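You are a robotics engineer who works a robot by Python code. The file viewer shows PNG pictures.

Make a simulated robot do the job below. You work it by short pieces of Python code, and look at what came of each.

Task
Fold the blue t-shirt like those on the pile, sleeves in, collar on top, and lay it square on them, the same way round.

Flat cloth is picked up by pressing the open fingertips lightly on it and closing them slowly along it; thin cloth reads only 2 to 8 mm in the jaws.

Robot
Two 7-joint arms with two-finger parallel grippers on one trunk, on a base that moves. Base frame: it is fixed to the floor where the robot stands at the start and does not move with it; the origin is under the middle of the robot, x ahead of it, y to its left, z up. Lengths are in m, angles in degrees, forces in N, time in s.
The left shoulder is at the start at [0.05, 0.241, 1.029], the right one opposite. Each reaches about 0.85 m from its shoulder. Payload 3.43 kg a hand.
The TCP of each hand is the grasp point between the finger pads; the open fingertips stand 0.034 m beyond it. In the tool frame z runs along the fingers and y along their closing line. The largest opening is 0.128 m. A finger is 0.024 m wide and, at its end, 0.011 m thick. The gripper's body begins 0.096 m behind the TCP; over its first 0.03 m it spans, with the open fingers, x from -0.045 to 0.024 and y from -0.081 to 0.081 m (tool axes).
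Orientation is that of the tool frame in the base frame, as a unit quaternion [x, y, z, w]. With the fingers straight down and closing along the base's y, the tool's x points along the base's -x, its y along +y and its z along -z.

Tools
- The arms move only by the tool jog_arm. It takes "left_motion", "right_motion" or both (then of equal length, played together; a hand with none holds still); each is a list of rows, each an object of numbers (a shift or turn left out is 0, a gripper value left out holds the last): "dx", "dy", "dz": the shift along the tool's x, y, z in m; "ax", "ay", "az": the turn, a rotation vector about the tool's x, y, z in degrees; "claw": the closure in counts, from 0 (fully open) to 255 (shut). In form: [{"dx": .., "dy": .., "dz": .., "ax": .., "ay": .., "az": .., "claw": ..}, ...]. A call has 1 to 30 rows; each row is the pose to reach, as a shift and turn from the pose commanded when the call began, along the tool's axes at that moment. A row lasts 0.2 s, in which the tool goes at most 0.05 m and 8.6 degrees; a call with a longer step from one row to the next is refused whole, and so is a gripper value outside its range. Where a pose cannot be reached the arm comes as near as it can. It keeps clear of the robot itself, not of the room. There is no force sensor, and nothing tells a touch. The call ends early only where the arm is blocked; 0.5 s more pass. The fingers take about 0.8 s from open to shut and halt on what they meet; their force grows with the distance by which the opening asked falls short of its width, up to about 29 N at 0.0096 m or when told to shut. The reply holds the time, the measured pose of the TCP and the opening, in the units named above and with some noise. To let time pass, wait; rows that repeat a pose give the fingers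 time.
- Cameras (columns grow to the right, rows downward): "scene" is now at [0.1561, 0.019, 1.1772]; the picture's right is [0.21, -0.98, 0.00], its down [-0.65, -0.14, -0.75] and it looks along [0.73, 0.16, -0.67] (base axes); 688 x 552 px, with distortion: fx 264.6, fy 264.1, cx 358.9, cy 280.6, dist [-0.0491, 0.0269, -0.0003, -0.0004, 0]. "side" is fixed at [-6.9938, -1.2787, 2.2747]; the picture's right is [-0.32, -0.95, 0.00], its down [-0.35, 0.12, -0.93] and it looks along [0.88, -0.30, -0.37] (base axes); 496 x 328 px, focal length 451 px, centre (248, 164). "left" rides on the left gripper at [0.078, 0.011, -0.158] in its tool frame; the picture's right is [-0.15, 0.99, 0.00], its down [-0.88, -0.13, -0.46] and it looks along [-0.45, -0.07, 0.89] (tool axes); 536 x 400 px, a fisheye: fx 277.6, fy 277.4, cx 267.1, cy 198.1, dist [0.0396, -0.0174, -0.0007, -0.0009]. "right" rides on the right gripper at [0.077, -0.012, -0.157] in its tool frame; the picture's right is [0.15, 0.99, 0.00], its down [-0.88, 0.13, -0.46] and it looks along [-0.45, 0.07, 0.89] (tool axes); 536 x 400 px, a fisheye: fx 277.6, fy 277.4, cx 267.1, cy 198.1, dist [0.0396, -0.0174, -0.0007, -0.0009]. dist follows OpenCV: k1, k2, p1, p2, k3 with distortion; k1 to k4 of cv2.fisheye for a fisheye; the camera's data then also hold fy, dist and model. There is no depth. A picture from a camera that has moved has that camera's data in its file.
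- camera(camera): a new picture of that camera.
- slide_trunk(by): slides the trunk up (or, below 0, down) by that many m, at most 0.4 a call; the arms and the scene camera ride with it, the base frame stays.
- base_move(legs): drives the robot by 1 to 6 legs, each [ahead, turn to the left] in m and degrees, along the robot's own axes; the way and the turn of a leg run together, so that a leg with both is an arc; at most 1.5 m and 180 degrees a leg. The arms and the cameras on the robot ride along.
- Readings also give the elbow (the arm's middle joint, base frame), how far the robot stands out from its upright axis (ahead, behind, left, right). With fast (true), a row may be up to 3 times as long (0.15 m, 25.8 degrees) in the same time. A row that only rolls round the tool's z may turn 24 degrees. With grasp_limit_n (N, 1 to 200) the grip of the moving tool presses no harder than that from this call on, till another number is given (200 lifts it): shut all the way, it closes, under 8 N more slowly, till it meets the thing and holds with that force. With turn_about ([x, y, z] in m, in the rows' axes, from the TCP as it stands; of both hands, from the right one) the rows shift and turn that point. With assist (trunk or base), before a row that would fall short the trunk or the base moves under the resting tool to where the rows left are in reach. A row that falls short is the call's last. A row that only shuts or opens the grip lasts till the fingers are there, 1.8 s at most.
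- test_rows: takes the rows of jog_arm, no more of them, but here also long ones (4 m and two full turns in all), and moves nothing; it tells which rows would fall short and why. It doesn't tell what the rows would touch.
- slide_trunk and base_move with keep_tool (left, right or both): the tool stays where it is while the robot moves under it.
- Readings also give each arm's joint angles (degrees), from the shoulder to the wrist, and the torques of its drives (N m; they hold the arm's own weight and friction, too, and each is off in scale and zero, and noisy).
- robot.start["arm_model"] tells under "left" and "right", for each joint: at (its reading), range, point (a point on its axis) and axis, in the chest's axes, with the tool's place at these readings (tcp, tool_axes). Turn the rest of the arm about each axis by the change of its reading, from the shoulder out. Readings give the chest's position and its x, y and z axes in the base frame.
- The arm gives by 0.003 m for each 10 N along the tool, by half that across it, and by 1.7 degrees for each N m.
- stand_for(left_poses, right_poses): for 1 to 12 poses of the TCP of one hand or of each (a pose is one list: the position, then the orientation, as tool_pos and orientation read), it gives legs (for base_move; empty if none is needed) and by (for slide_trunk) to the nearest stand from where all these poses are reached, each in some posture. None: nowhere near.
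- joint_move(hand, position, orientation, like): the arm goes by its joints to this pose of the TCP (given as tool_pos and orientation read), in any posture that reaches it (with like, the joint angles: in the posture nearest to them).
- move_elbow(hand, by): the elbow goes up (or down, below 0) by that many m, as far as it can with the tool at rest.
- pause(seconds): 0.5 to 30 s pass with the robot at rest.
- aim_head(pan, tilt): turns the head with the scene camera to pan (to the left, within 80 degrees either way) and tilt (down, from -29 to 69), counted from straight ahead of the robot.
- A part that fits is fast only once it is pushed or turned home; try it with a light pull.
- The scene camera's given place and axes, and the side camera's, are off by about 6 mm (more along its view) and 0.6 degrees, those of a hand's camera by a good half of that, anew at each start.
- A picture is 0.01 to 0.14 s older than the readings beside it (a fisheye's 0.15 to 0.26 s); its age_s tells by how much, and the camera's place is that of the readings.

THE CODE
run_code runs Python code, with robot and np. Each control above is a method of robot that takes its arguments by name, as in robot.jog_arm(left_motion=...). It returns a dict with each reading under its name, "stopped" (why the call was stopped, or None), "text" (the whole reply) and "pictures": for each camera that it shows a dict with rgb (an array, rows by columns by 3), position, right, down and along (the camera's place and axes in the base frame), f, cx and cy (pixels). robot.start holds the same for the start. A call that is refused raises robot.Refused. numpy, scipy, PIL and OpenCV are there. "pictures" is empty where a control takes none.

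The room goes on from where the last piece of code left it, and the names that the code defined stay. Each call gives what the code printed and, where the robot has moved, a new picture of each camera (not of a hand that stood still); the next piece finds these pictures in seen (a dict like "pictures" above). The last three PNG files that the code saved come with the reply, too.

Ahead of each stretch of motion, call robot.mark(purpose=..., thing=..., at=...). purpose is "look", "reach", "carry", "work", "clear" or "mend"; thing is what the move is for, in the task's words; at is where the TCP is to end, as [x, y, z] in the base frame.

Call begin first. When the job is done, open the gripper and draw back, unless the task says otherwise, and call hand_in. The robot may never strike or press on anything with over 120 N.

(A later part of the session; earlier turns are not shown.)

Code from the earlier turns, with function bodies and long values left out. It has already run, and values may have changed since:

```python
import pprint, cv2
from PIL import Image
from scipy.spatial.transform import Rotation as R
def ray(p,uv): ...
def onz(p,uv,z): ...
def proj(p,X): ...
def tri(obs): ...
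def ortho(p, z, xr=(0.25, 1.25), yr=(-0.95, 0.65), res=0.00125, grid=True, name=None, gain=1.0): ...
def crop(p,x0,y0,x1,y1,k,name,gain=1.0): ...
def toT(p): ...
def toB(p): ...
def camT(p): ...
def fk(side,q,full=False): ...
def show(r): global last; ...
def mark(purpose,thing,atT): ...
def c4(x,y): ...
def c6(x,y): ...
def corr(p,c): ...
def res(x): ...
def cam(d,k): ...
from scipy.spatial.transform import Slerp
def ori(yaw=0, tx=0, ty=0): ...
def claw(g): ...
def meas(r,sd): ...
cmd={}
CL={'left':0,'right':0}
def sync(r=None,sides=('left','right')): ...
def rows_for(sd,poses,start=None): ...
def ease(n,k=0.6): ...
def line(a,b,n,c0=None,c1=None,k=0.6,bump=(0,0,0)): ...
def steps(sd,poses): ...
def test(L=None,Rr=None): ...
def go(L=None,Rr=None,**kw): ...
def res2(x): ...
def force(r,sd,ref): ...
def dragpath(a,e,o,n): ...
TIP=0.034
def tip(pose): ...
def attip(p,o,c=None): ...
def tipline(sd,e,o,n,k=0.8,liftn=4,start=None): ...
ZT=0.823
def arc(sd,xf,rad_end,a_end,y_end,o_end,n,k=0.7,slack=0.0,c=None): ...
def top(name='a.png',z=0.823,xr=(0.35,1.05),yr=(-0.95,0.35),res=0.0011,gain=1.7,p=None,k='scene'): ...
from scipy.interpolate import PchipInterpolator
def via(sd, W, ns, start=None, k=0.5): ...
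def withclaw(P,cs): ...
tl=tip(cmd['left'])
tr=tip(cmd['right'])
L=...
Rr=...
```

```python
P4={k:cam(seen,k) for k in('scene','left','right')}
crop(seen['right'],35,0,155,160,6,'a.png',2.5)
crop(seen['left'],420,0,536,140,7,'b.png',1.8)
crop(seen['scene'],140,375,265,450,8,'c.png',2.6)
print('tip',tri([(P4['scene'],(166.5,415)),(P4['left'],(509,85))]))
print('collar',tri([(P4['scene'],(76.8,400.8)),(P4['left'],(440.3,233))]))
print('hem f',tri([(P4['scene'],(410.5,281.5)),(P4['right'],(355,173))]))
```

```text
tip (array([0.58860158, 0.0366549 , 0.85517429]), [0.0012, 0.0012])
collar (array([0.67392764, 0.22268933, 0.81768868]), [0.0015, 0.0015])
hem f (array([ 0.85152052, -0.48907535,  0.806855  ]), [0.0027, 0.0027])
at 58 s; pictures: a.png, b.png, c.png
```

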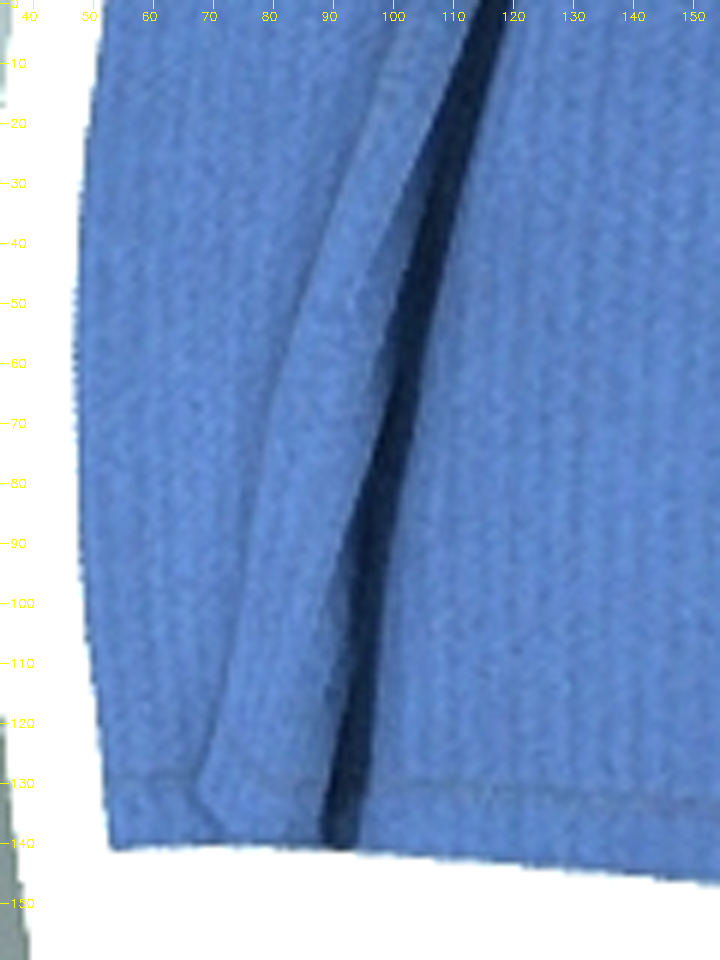

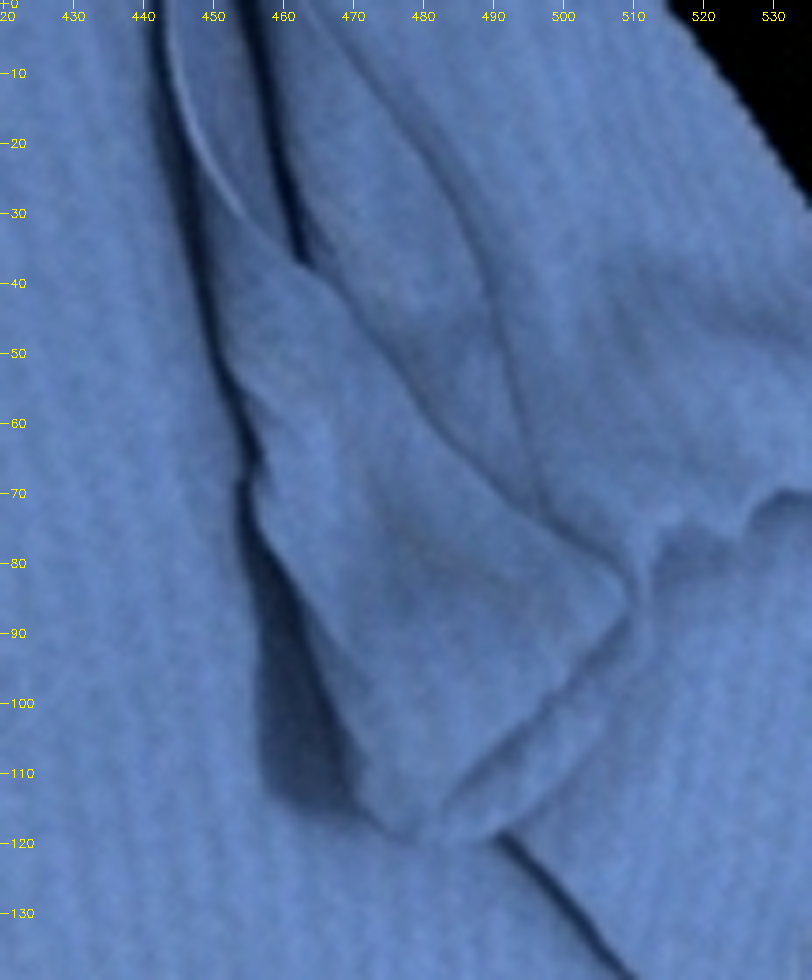

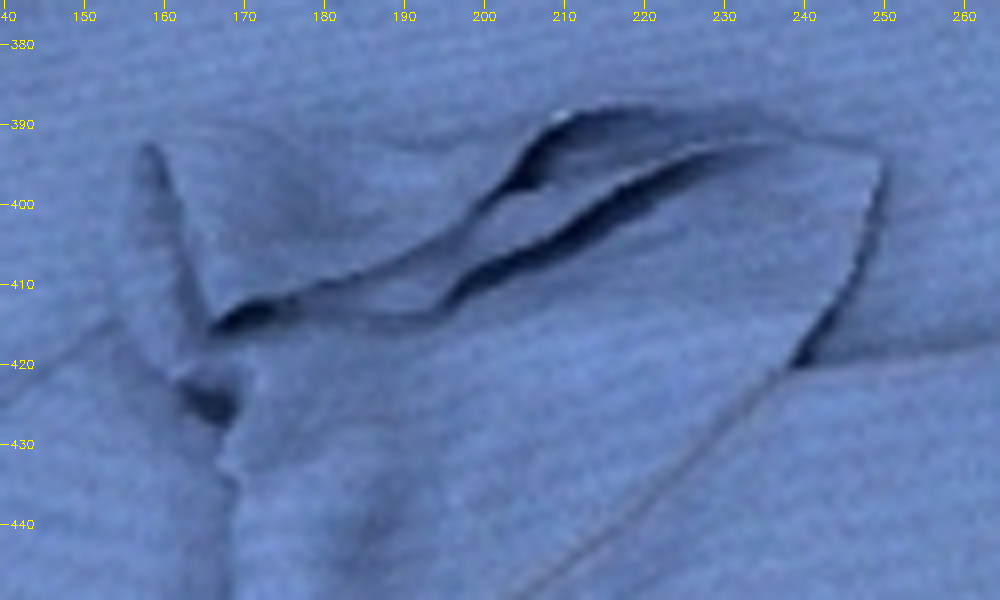

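```python
cmd['left']=(cmd['left'][0]+[-0.0018,0,0.0008],cmd['left'][1]); cmd['right']=(cmd['right'][0]+[-0.0014,0,-0.0009],cmd['right'][1])
L=via('left',[([0.60,-0.035,0.885],ori(90,0)),([0.560,-0.042,0.838],ori(90,0)),([0.607,-0.006,0.837],ori(90,0)),([0.655,0.033,0.836],ori(90,0)),([0.722,0.060,0.836],ori(90,5)),([0.77,0.06,0.90],ori(80,15))],[6,3,4,4,4,4])
Rr=via('right',[([0.54,-0.29,0.885],ori(-90,0)),([0.512,-0.275,0.836],ori(-90,0)),([0.538,-0.345,0.835],ori(-90,0)),([0.548,-0.425,0.835],ori(-90,0)),([0.580,-0.475,0.835],ori(-90,0)),([0.65,-0.46,0.90],ori(-90,0))],[6,3,4,4,4,4])
L=withclaw(L,[250]);Rr=withclaw(Rr,[250])
if test(L,Rr):
    mark('mend','blue t-shirt, smooth the near sleeve and hem',L[-5][0])
    r=go(L,Rr)
    top()
```

```text
L 25 (np.float64(0.0457), np.float64(4.2))
R 25 (np.float64(0.0627), np.float64(0.0))
every row is in reach
Traceback (most recent call last):
  File "code26", line 8, in <module>
    r=go(L,Rr)
  File "code10", line 42, in go
    r=robot.jog_arm(**kw)
Refused: row 1 steps farther than a row can; nothing moved
at 58 s; pictures: scene, side
```

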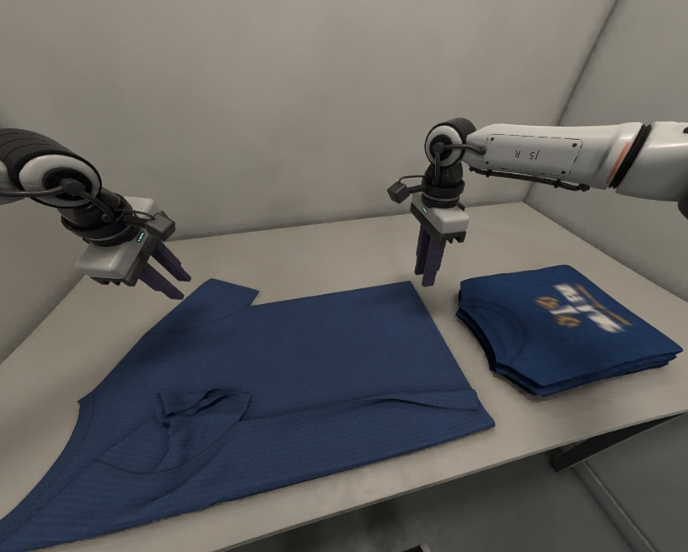

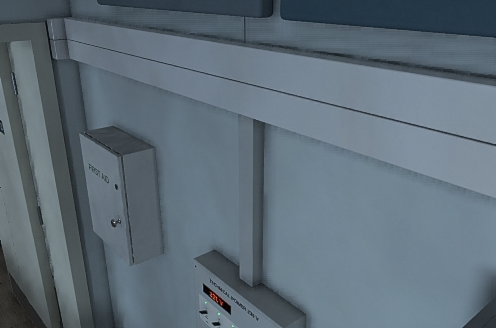

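```python
from scipy.interpolate import CubicHermiteSpline
def via(sd,W,ns,start=None,v0=0.25,v1=0.25):
    st=start or cmd[sd]; P=np.array([tip(st)]+[np.array(w[0],float) for w in W]); Q=[st[1]]+[w[1] for w in W]
    T=np.r_[0,np.cumsum(ns)]; D=PchipInterpolator(T,P).derivative()(T)
    D[0]=v0*(P[1]-P[0])/ns[0]; D[-1]=v1*(P[-1]-P[-2])/ns[-1]
    f=CubicHermiteSpline(T,P,D); sl=Slerp(T,R.concatenate(Q))
    return [attip(f(t),sl(t)) for t in range(1,T[-1]+1)]
L=via('left',[([0.60,-0.035,0.885],ori(90,0)),([0.560,-0.042,0.838],ori(90,0)),([0.607,-0.006,0.837],ori(90,0)),([0.655,0.033,0.836],ori(90,0)),([0.722,0.060,0.836],ori(90,5)),([0.77,0.06,0.90],ori(80,15))],[9,3,4,4,4,4])
Rr=via('right',[([0.54,-0.29,0.885],ori(-90,0)),([0.512,-0.275,0.836],ori(-90,0)),([0.538,-0.345,0.835],ori(-90,0)),([0.548,-0.425,0.835],ori(-90,0)),([0.580,-0.475,0.835],ori(-90,0)),([0.65,-0.46,0.90],ori(-90,0))],[9,3,4,4,4,4])
L=withclaw(L,[250]);Rr=withclaw(Rr,[250])
if test(L,Rr):
    mark('mend','blue t-shirt, smooth the near sleeve and hem',L[-5][0])
    r=go(L,Rr)
    top()
```

```text
L 28 (np.float64(0.0292), np.float64(3.5))
R 28 (np.float64(0.0383), np.float64(0.0))
every row is in reach
t 63.7 stopped None
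left T [0.7615 0.0597 0.9334] z [ 0.26  -0.006 -0.966] y [-0.95   0.176 -0.257] gap 0.0024 elbowT [0.461 0.23  1.226]
   q [111.1, 42.3, -119.6, 88.0, -83.9, 64.5, -57.5] tau [14.69, -0.76, 6.16, -1.65, -0.19, -0.25, 0.11]
right T [ 0.6499 -0.4606  0.9334] z [-0.001 -0.006 -1.   ] y [ 1.     0.001 -0.001] gap 0.0031 elbowT [ 0.444 -0.672  1.218]
   q [110.3, 49.7, -113.0, 102.6, -78.8, 80.6, -40.3] tau [8.94, -2.99, 9.06, -2.2, -0.21, -0.17, 0.08]
baseT [ 0.19 -0.21] 0.4 chest z 1.1488 out [0.618, 0.28, 0.51, 0.536] head [-13.9, 41.9]
EXTRA {"left joints allow a turn about the tool's z of": [110.0, -230.0], "right joints allow a turn about the tool's z of": [220.0, -130.0]}
  err left [ 0.3 -0.3  0.6] [-0.32 -0.09 -0.21]
  err right [-0.1 -0.6 -0.6] [-0.32  0.06  0.05]
at 64 s; pictures: scene, right, left, side, a.png
```

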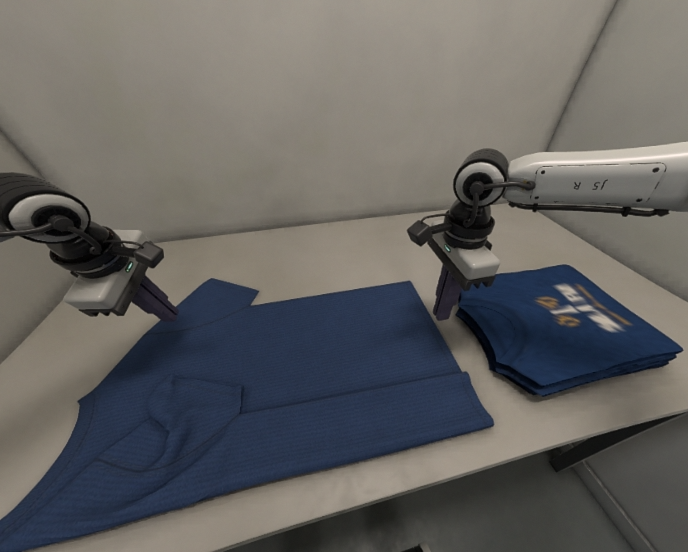

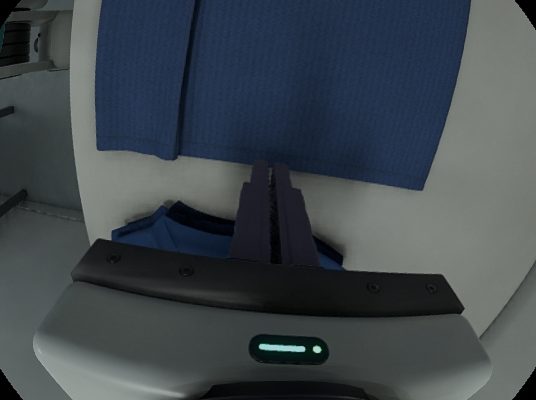

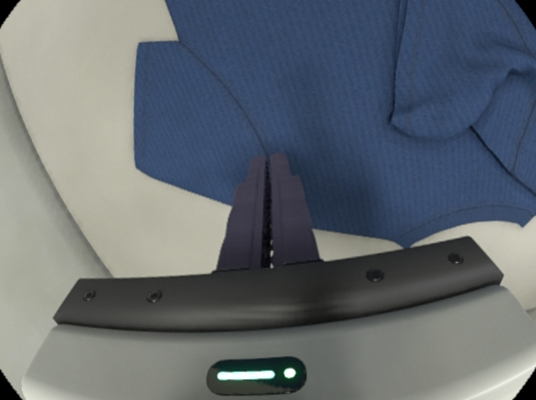

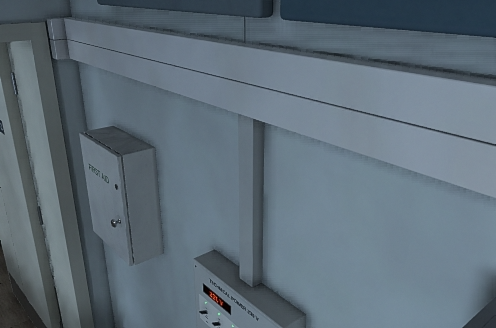

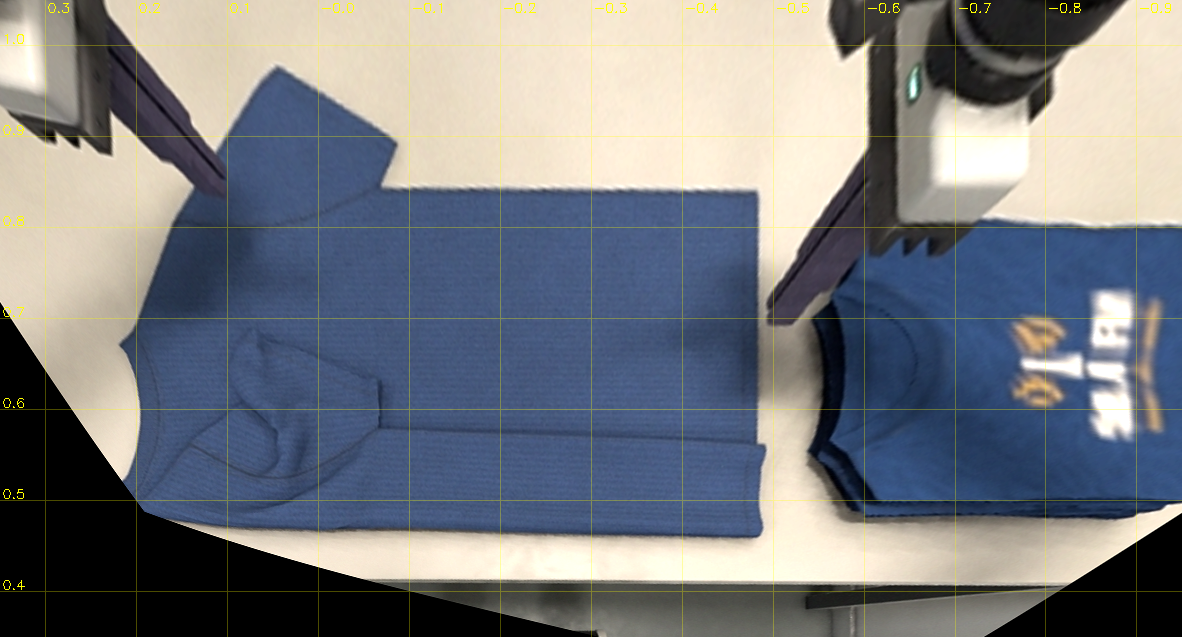

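```python
mark('look','blue t-shirt',cmd['left'][0])
r=robot.aim_head(pan=10,tilt=54); show(r)
p=top(xr=(0.35,1.05),yr=(-0.65,0.35),res=0.0009,p=r['pictures'] if r['pictures'] else None)
crop(p['scene'],60,230,330,440,4,'b.png',2.0)
```

```text
t 64.9 stopped None
left T [0.7613 0.0601 0.9331] z [ 0.262 -0.005 -0.965] y [-0.95   0.174 -0.259] gap 0.0024 elbowT [0.461 0.232 1.224]
   q [111.1, 42.3, -119.6, 88.0, -83.8, 64.5, -57.4] tau [14.47, -1.26, 6.3, -1.81, -0.14, -0.19, 0.03]
right T [ 0.6497 -0.4606  0.933 ] z [-0.003 -0.007 -1.   ] y [ 1.    -0.    -0.003] gap 0.0031 elbowT [ 0.443 -0.673  1.217]
   q [110.3, 49.8, -113.0, 102.7, -78.9, 80.5, -40.2] tau [9.34, -2.34, 8.9, -1.95, -0.13, -0.09, 0.06]
baseT [ 0.19 -0.21] 0.4 chest z 1.1488 out [0.618, 0.28, 0.51, 0.537] head [9.9, 54.0]
at 65 s; pictures: scene, side, a.png, b.png
```

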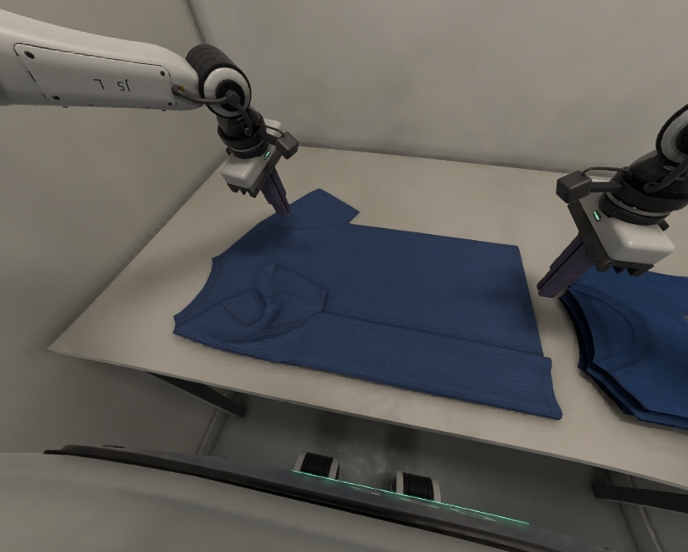

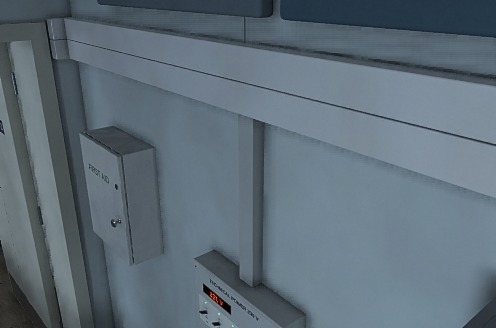

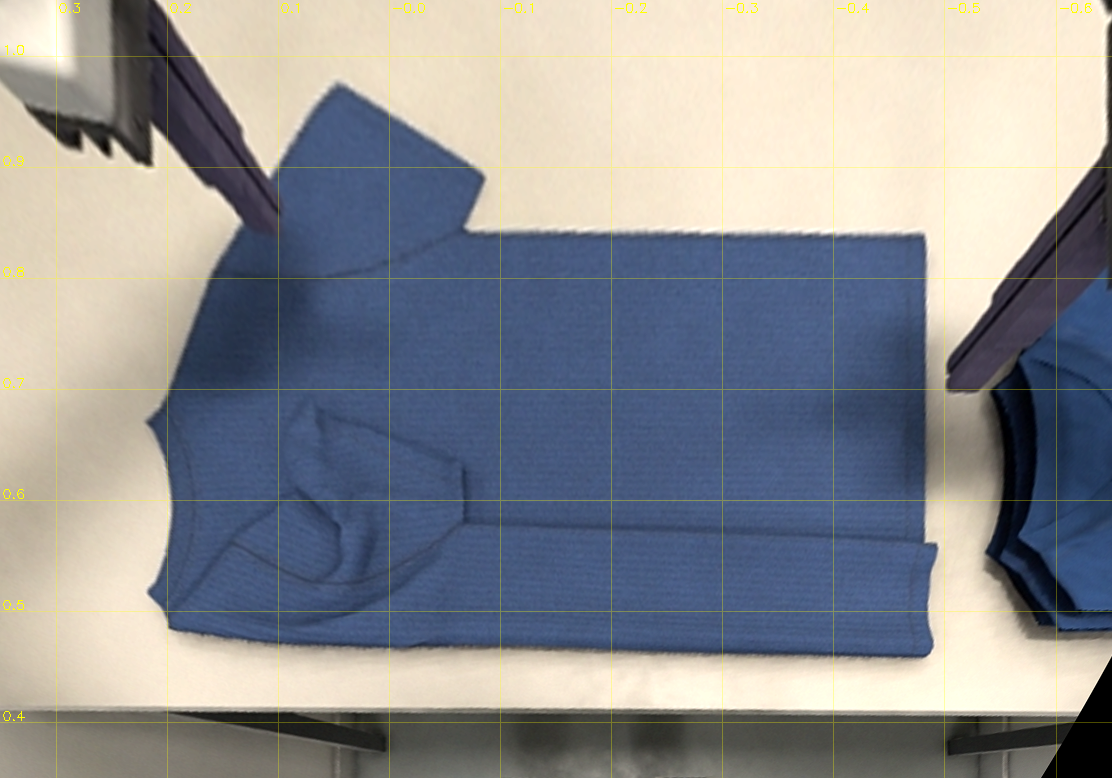

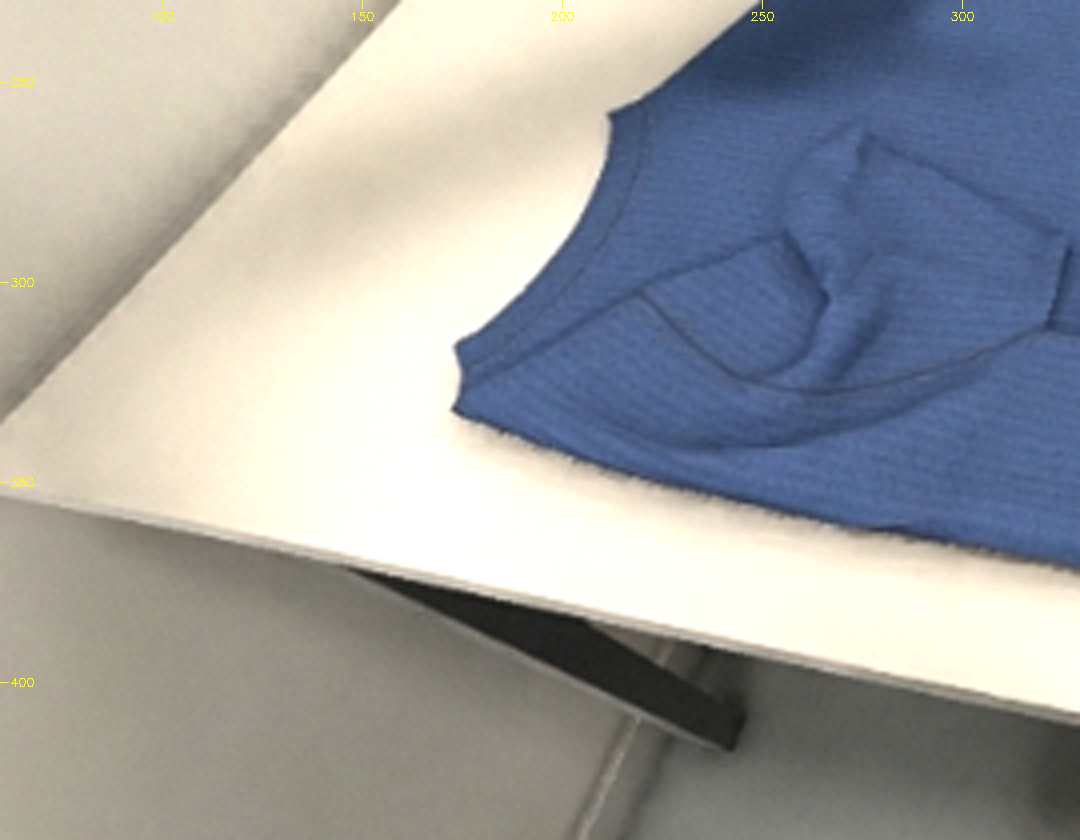

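```python
ZC=0.8225
oL=ori(0,32); oR=ori(-90,0)
tL=np.array([0.958,0.035,ZC+0.0064]); tR=np.array([0.818,-0.462,ZC])
A_L=via('left',[(tL+[-0.02,0,0.04],ori(8,30)),(tL+[0,0,0.006],oL)],[11,3]); A_R=via('right',[(tR+[-0.005,0,0.04],oR),(tR+[0,0,0.006],oR)],[11,3])
A_L=withclaw(A_L,[claw(0.04)]); A_R=withclaw(A_R,[claw(0.034)])
test(A_L,A_R)
xf2=0.736
def farfold(stL,stR):
    L=via('left',[([0.865,0.035,ZT+0.12],ori(0,32)),([xf2-0.012,0.035,ZT+0.205],ori(0,25)),([xf2-0.068,0.035,ZT+0.148],ori(0,22)),([xf2-0.128,0.035,ZT+0.088],ori(0,18)),([xf2-0.182,0.035,ZT+0.040],ori(0,14))],[6,6,4,4,4],start=stL)
    Rr=via('right',[([xf2+0.042,-0.462,ZT+0.045],ori(-90,10)),([xf2-0.010,-0.462,ZT+0.066],ori(-90,25)),([xf2-0.032,-0.462,ZT+0.055],ori(-90,36)),([xf2-0.049,-0.462,ZT+0.039],ori(-90,46)),([xf2-0.060,-0.462,ZT+0.025],ori(-90,52))],[6,6,4,4,4],start=stR)
    return L,Rr
F_L,F_R=farfold(A_L[-1][:2],attip([0.801,-0.462,ZC],oR)[:2])
test([A_L[6],A_L[-1]]+F_L,[A_R[6],A_R[-1]]+F_R)
```

```text
L 14 (np.float64(0.0195), np.float64(6.7))
R 14 (np.float64(0.0209), np.float64(0.0))
every row is in reach
L 26 (np.float64(0.1047), np.float64(46.7))
R 26 (np.float64(0.1146), np.float64(2.8))
right hand would fall short: row 25, 26 (row 25: joint 5 at its end (1 is at the shoulder); short by 0.006 m and 2.0 degrees; another posture of the arm reaches the last pose; with assist the robot looks for a place from which the rows are in reach)
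at 65 s; pictures: scene, side
```

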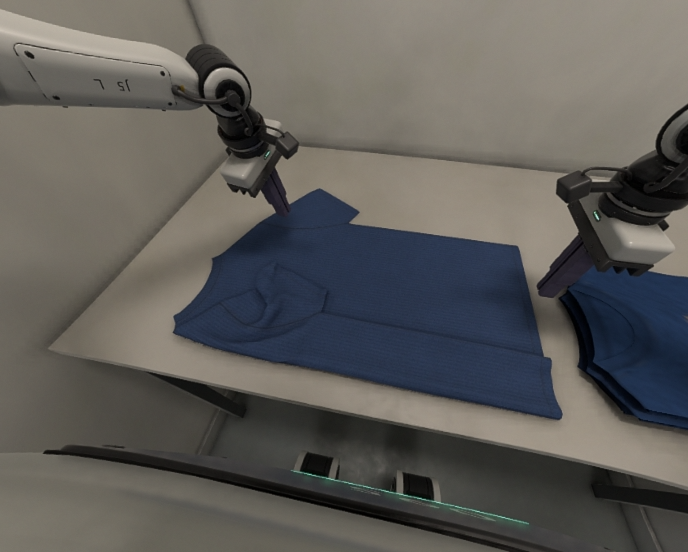

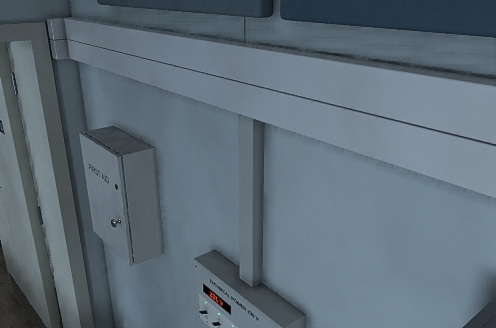

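```python
mark('reach','blue t-shirt, far sleeve and hem corner',A_L[-1][0])
r=go(A_L,A_R)
def overlay(k,sd,name,gap,zs=0.825,box=(170,60,369,260),gain=1.6):
    p=cam(robot.camera(camera=k)['pictures'],k); q=dict(p); im=p['rgb'].copy()
    pos,o=meas(last,sd); c=tip((pos,o))
    ortho(p,zs,xr=(c[0]-0.08,c[0]+0.08),yr=(c[1]-0.08,c[1]+0.08),res=0.00025,name=None,gain=gain,grid=False)
    im=ortho(p,zs,xr=(c[0]-0.08,c[0]+0.08),yr=(c[1]-0.08,c[1]+0.08),res=0.00025,gain=gain,grid=False).copy()
    for sg in(-1,1):
        P=np.array([pos+o.apply([x,sg*(gap/2+y),TIP]) for x,y in((-.012,0),(.012,0),(.012,.011),(-.012,.011))])
        px=np.stack([(c[1]+0.08-P[:,1])/0.00025,(c[0]+0.08-P[:,0])/0.00025],1).astype(np.int32)
        cv2.polylines(im,[px],True,(255,255,0),1)
    for d in np.arange(-0.08,0.081,0.02):
        i=int((0.08-d)/0.00025); cv2.putText(im,'%.3f'%(c[0]+d),(2,i+4),0,0.4,(255,60,60),1); cv2.putText(im,'%.3f'%(c[1]+d),(i-20,12),0,0.4,(255,60,60),1)
    Image.fromarray(im).save(name)
overlay('left','left','a.png',0.04,gain=1.2); overlay('right','right','b.png',0.034,gain=1.9)
```

```text
t 68.2 stopped None
left T [0.9381 0.0351 0.8637] z [ 0.529 -0.004 -0.848] y [ 0.002  1.    -0.003] gap 0.0406 elbowT [0.534 0.113 1.14 ]
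   q [89.2, 18.1, -112.7, 40.1, -86.6, 45.2, -153.5] tau [18.43, 0.72, 4.03, -2.04, -0.09, -0.39, 0.01]
right T [ 0.816  -0.4629  0.8608] z [-0.003 -0.007 -1.   ] y [ 1.    -0.    -0.003] gap 0.034 elbowT [ 0.53  -0.543  1.151]
   q [91.6, 21.9, -108.8, 43.3, -75.8, 79.0, -69.8] tau [12.88, -1.35, 6.23, -2.48, -0.08, -0.11, 0.01]
baseT [ 0.19 -0.21] 0.4 chest z 1.1499 out [0.784, 0.28, 0.388, 0.406] head [9.9, 54.0]
EXTRA {"left joints allow a turn about the tool's z of": [20.0, -330.0], "right joints allow a turn about the tool's z of": [250.0, -100.0]}
  err left [-1.8  0.1 -0. ] [-0.19  0.03 -0.14]
  err right [-2.  -0.9 -1.7] [-0.38  0.15 -0.02]
at 68 s; pictures: scene, right, left, side, a.png, b.png
```

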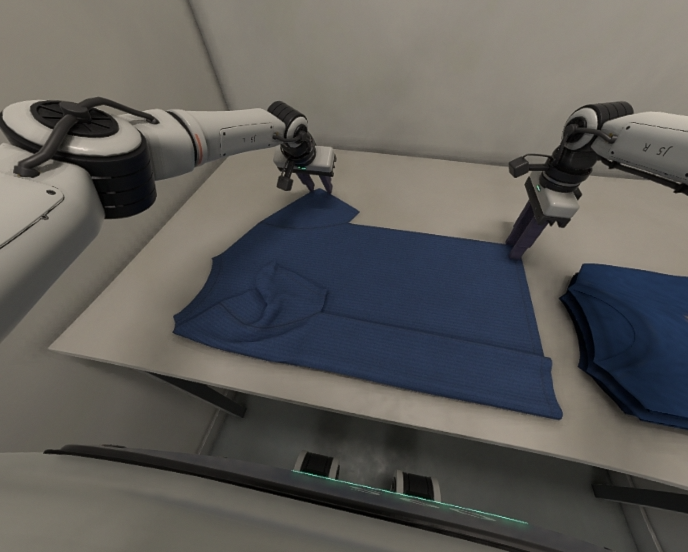

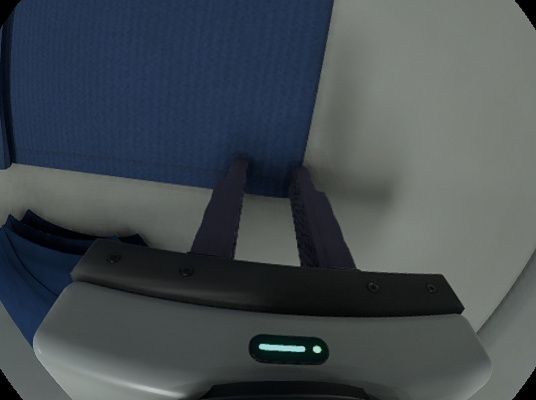

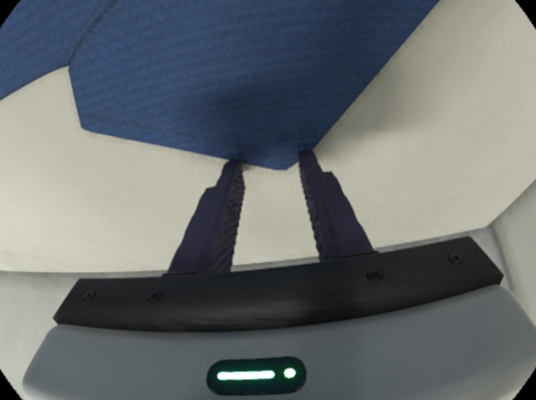

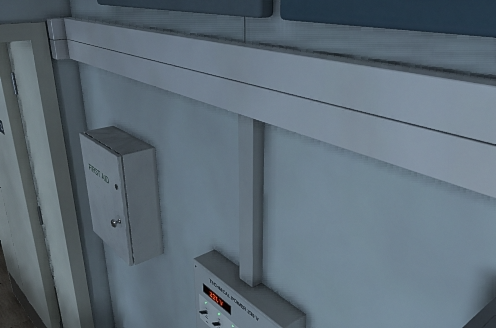

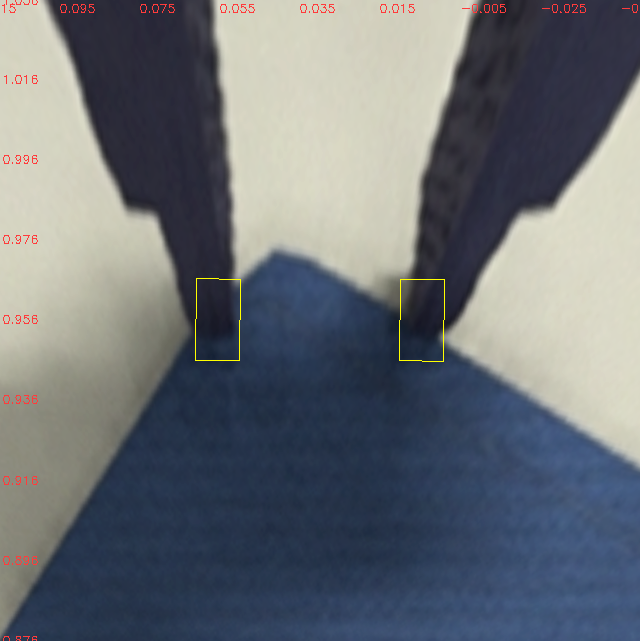

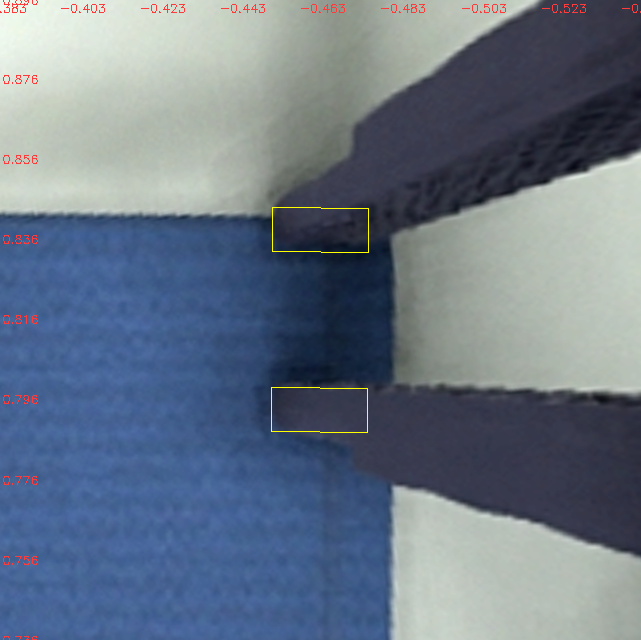

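```python
ref=last
tL=np.array([0.955,0.035,ZC+0.0064-0.003]); tR=np.array([0.823,-0.461,ZC-0.0015])
L=[attip(tL+[0,0,0.003],oL),attip(tL,oL),attip(tL,oL)]; Rr=[attip(tR+[0,0,0.003],oR),attip(tR,oR),attip(tR,oR)]
n=6
for i in range(1,n+1):
    L.append(attip(tL,oL,round(CL['left']+(255-CL['left'])*i/n)))
    j=np.clip((i-1)/n,0,1)
    Rr.append(attip(tR+[-0.015*j,0,0],oR,round(CL['right']+(255-CL['right'])*i/n)))
L+=[attip(tL,oL)]*2; Rr+=[attip(tR+[-0.015,0,0],oR)]*2
mark('reach','blue t-shirt, pinch far sleeve and hem corner',L[-1][0])
r=go(L,Rr)
print(force(r,'left',ref),force(r,'right',ref))
pl_=robot.camera(camera='left')['pictures']['left']; pr_=robot.camera(camera='right')['pictures']['right']
crop(pl_,170,60,369,260,4,'a.png',1.3); crop(pr_,170,60,369,260,4,'b.png',2.0)
```

```text
t 75.6 stopped None
left T [0.9373 0.0345 0.8574] z [ 0.532 -0.002 -0.847] y [-0.     1.    -0.002] gap 0.0035 elbowT [0.531 0.117 1.136]
   q [88.7, 18.5, -113.1, 41.1, -87.4, 44.3, -152.2] tau [15.76, 0.46, 2.87, -1.67, -0.19, 0.03, 0.11]
right T [ 0.8077 -0.4609  0.8571] z [ 0.  0. -1.] y [1.    0.001 0.   ] gap 0.0045 elbowT [ 0.532 -0.555  1.151]
   q [91.8, 23.9, -109.0, 47.8, -76.4, 77.8, -67.6] tau [10.47, -1.4, 5.39, -1.83, 0.05, 0.17, -0.02]
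baseT [ 0.19 -0.21] 0.4 chest z 1.1487 out [0.781, 0.28, 0.39, 0.417] head [9.9, 54.0]
EXTRA {"left joints allow a turn about the tool's z of": [20.0, -320.0], "right joints allow a turn about the tool's z of": [240.0, -100.0]}
  err left [ 0.3 -0.5  2.7] [-0.14 -0.12  0.02]
  err right [-0.3  0.1  2.1] [0.   0.   0.05]
[-0.9 -0.6  4.3] [ 1.3 -0.1  3.5]
at 76 s; pictures: scene, right, left, side, a.png, b.png
```

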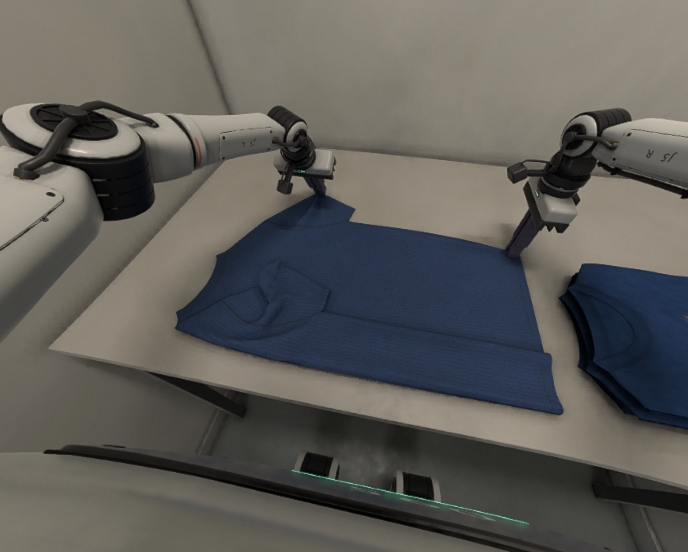

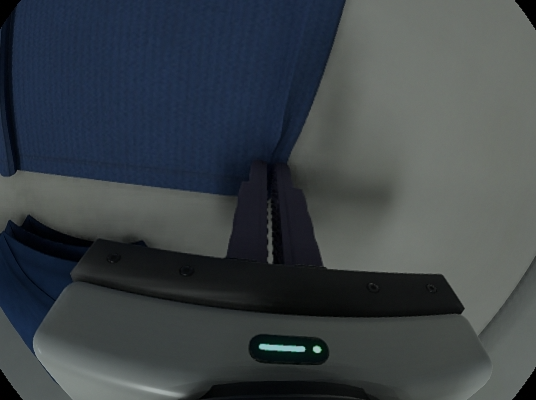

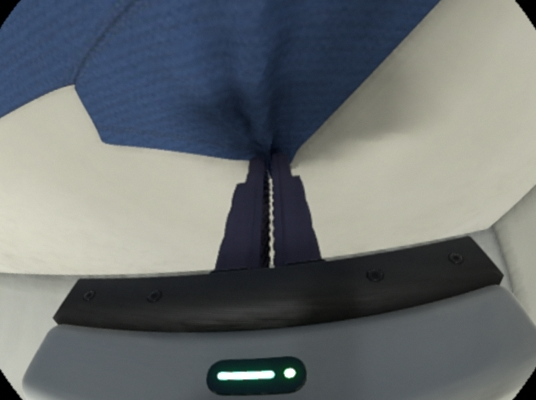

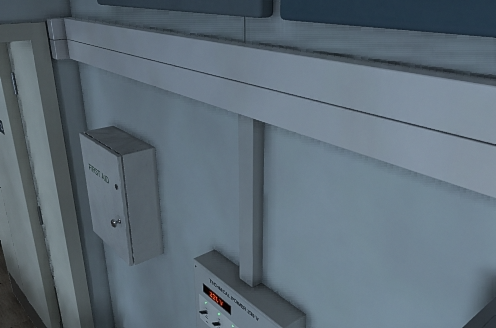

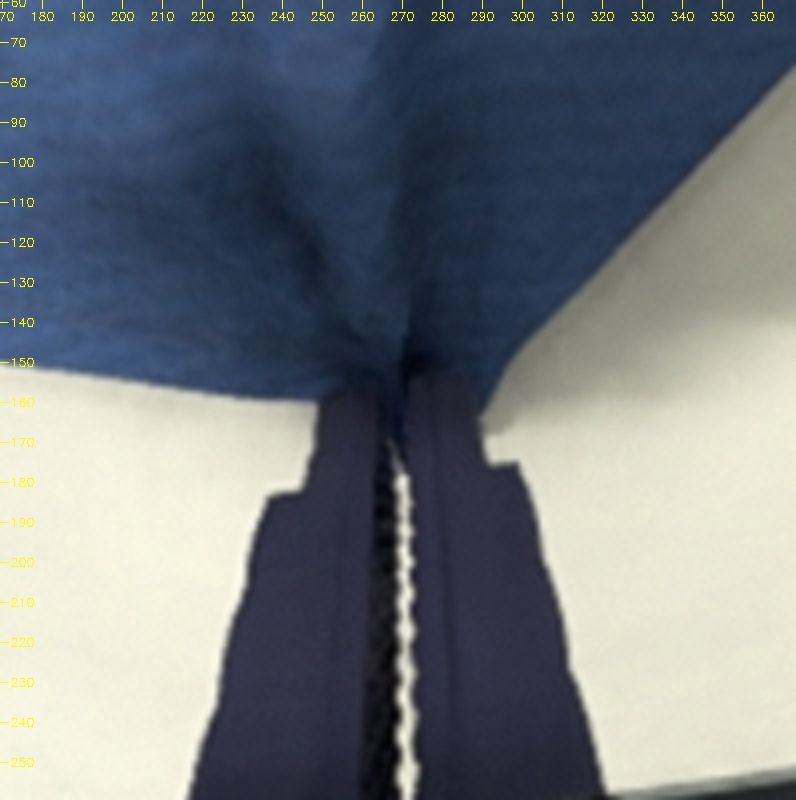

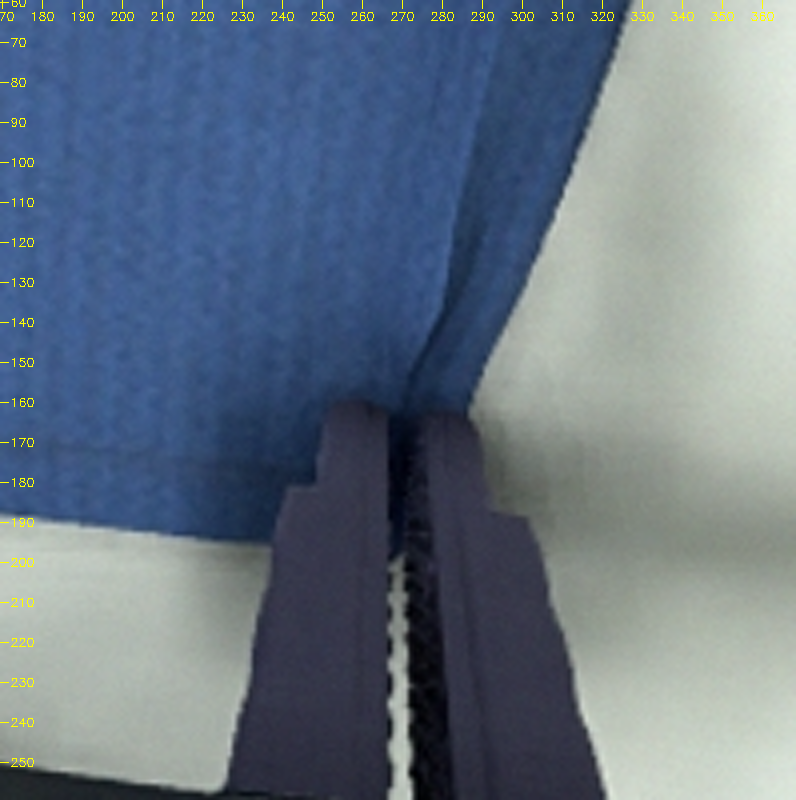

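```python
top(xr=(0.35,1.05),yr=(-0.65,0.35),res=0.0009,p=seen)
```

```text
at 76 s; pictures: a.png
```

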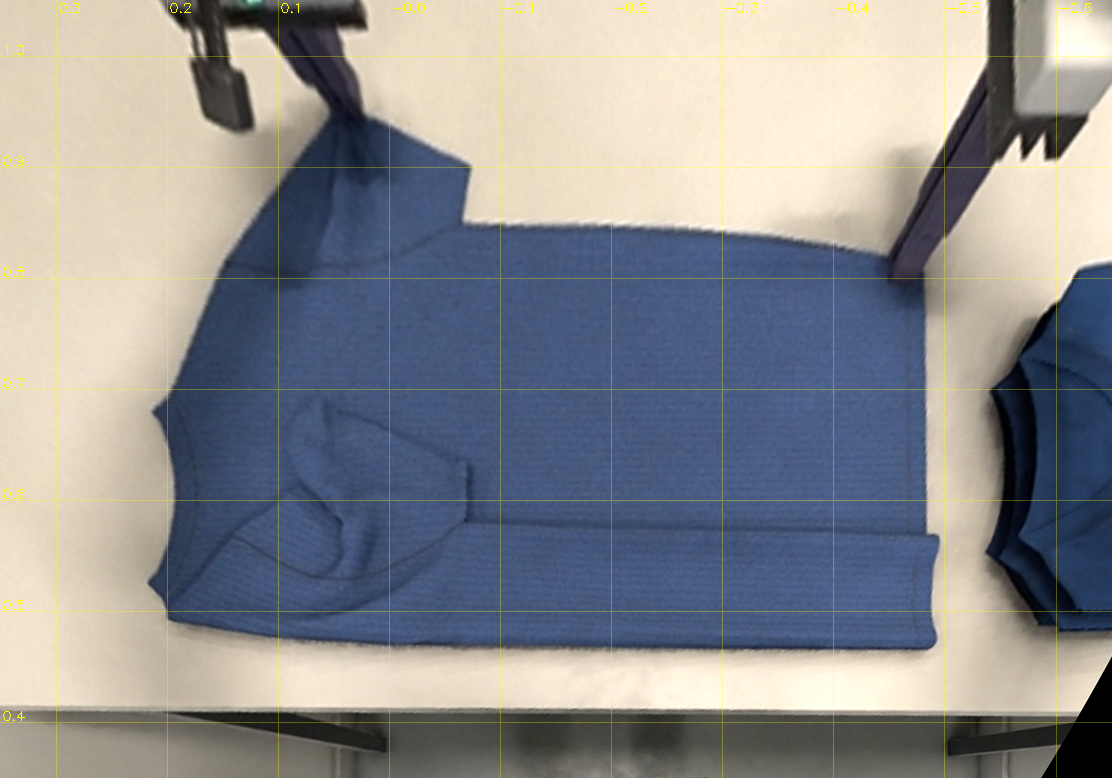

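```python
xf2=0.743
L=via('left',[([0.868,0.035,ZT+0.115],ori(0,32)),([xf2+0.000,0.035,ZT+0.198],ori(0,28)),([xf2-0.056,0.035,ZT+0.146],ori(0,26)),([xf2-0.115,0.035,ZT+0.088],ori(0,23)),([xf2-0.168,0.035,ZT+0.042],ori(0,19))],[6,6,4,4,4])
Rr=via('right',[([xf2+0.040,-0.461,ZT+0.043],ori(-90,8)),([xf2-0.010,-0.461,ZT+0.065],ori(-90,22)),([xf2-0.031,-0.461,ZT+0.054],ori(-90,31)),([xf2-0.047,-0.461,ZT+0.038],ori(-90,39)),([xf2-0.058,-0.461,ZT+0.024],ori(-90,43))],[6,6,4,4,4])
if test(L,Rr):
    mark('work','blue t-shirt, fold the far side in',L[-1][0])
    r=go(L,Rr)
    top(xr=(0.35,1.05),yr=(-0.65,0.35),res=0.0009)
```

```text
L 24 (np.float64(0.0292), np.float64(1.0))
R 24 (np.float64(0.0115), np.float64(2.3))
every row is in reach
t 80.8 stopped None
left T [0.5636 0.0361 0.8973] z [ 0.326 -0.005 -0.945] y [-0.001  1.    -0.005] gap 0.0035 elbowT [0.376 0.303 1.209]
   q [115.3, 63.3, -125.2, 138.7, -111.2, 68.3, -101.8] tau [9.18, -2.5, 5.06, -0.05, -0.18, 0.08, 0.0]
right T [ 0.6612 -0.4613  0.8727] z [ 0.68  -0.    -0.733] y [ 0.733 -0.002  0.68 ] gap 0.0038 elbowT [ 0.393 -0.717  1.161]
   q [97.7, 63.3, -123.2, 132.4, -152.7, 62.0, 2.2] tau [7.07, -1.23, 7.89, 0.33, -0.66, -0.12, 0.01]
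baseT [ 0.19 -0.21] 0.4 chest z 1.1496 out [0.506, 0.28, 0.576, 0.578] head [9.9, 54.0]
EXTRA {"left joints allow a turn about the tool's z of": [70.0, -280.0], "right joints allow a turn about the tool's z of": [190.0, -190.0]}
  err left [-0.3  1.1  0.2] [-0.31 -0.04  0.04]
  err right [-0.6 -0.3  0.8] [ 0.07  0.12 -0.09]
at 81 s; pictures: scene, right, left, side, a.png
```

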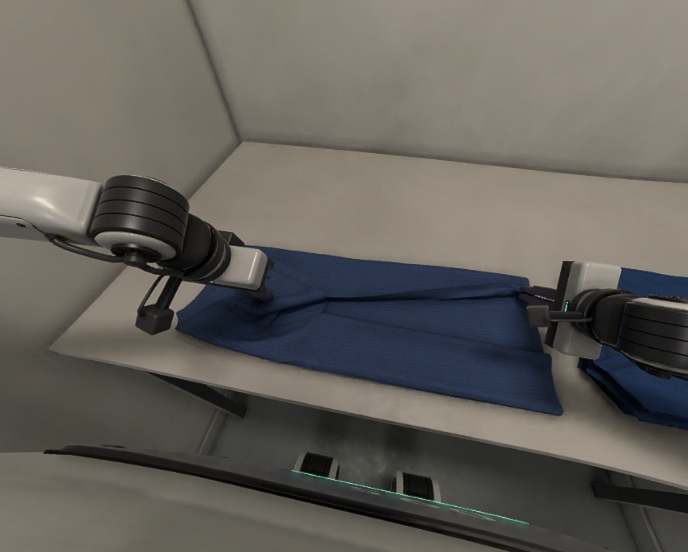

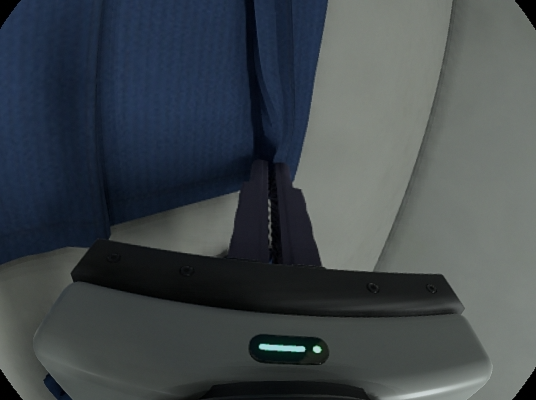

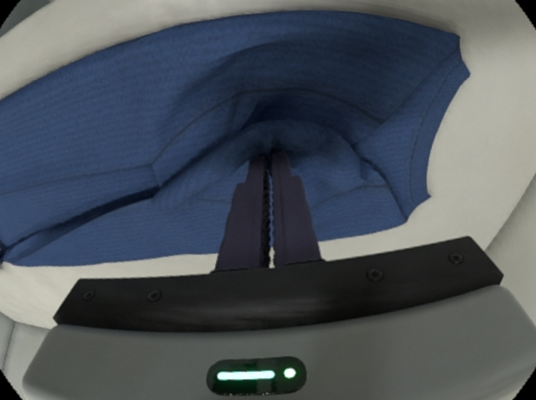

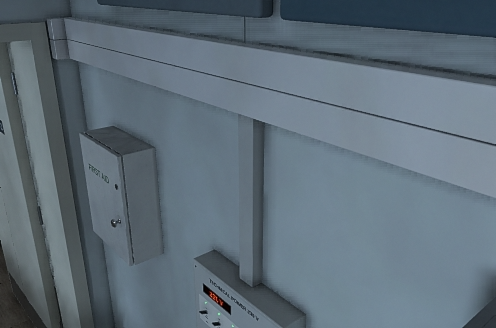

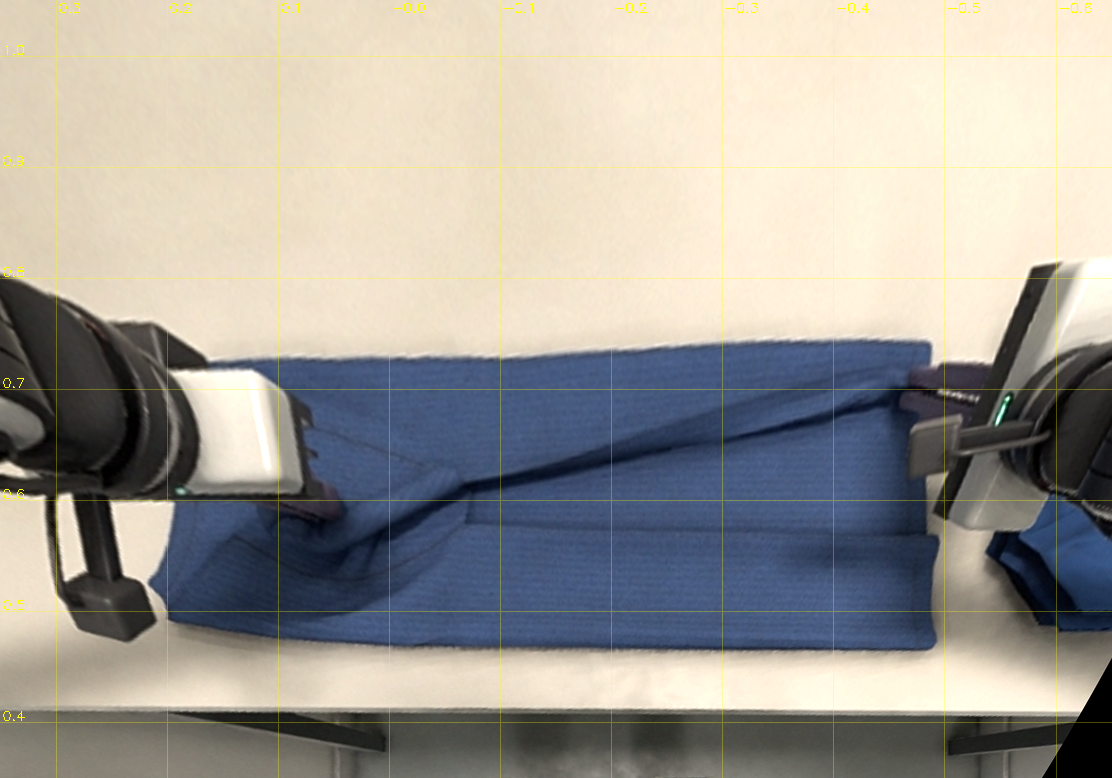

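```python
ortho(cam(seen,'left'),0.829,xr=(0.40,0.85),yr=(-0.4,0.3),res=0.0006,name='a.png',gain=1.5)
crop(seen['left'],120,60,440,260,4,'b.png',1.9)
crop(seen['scene'],230,235,400,345,7,'c.png',2.4)
```

```text
at 81 s; pictures: a.png, b.png, c.png
```

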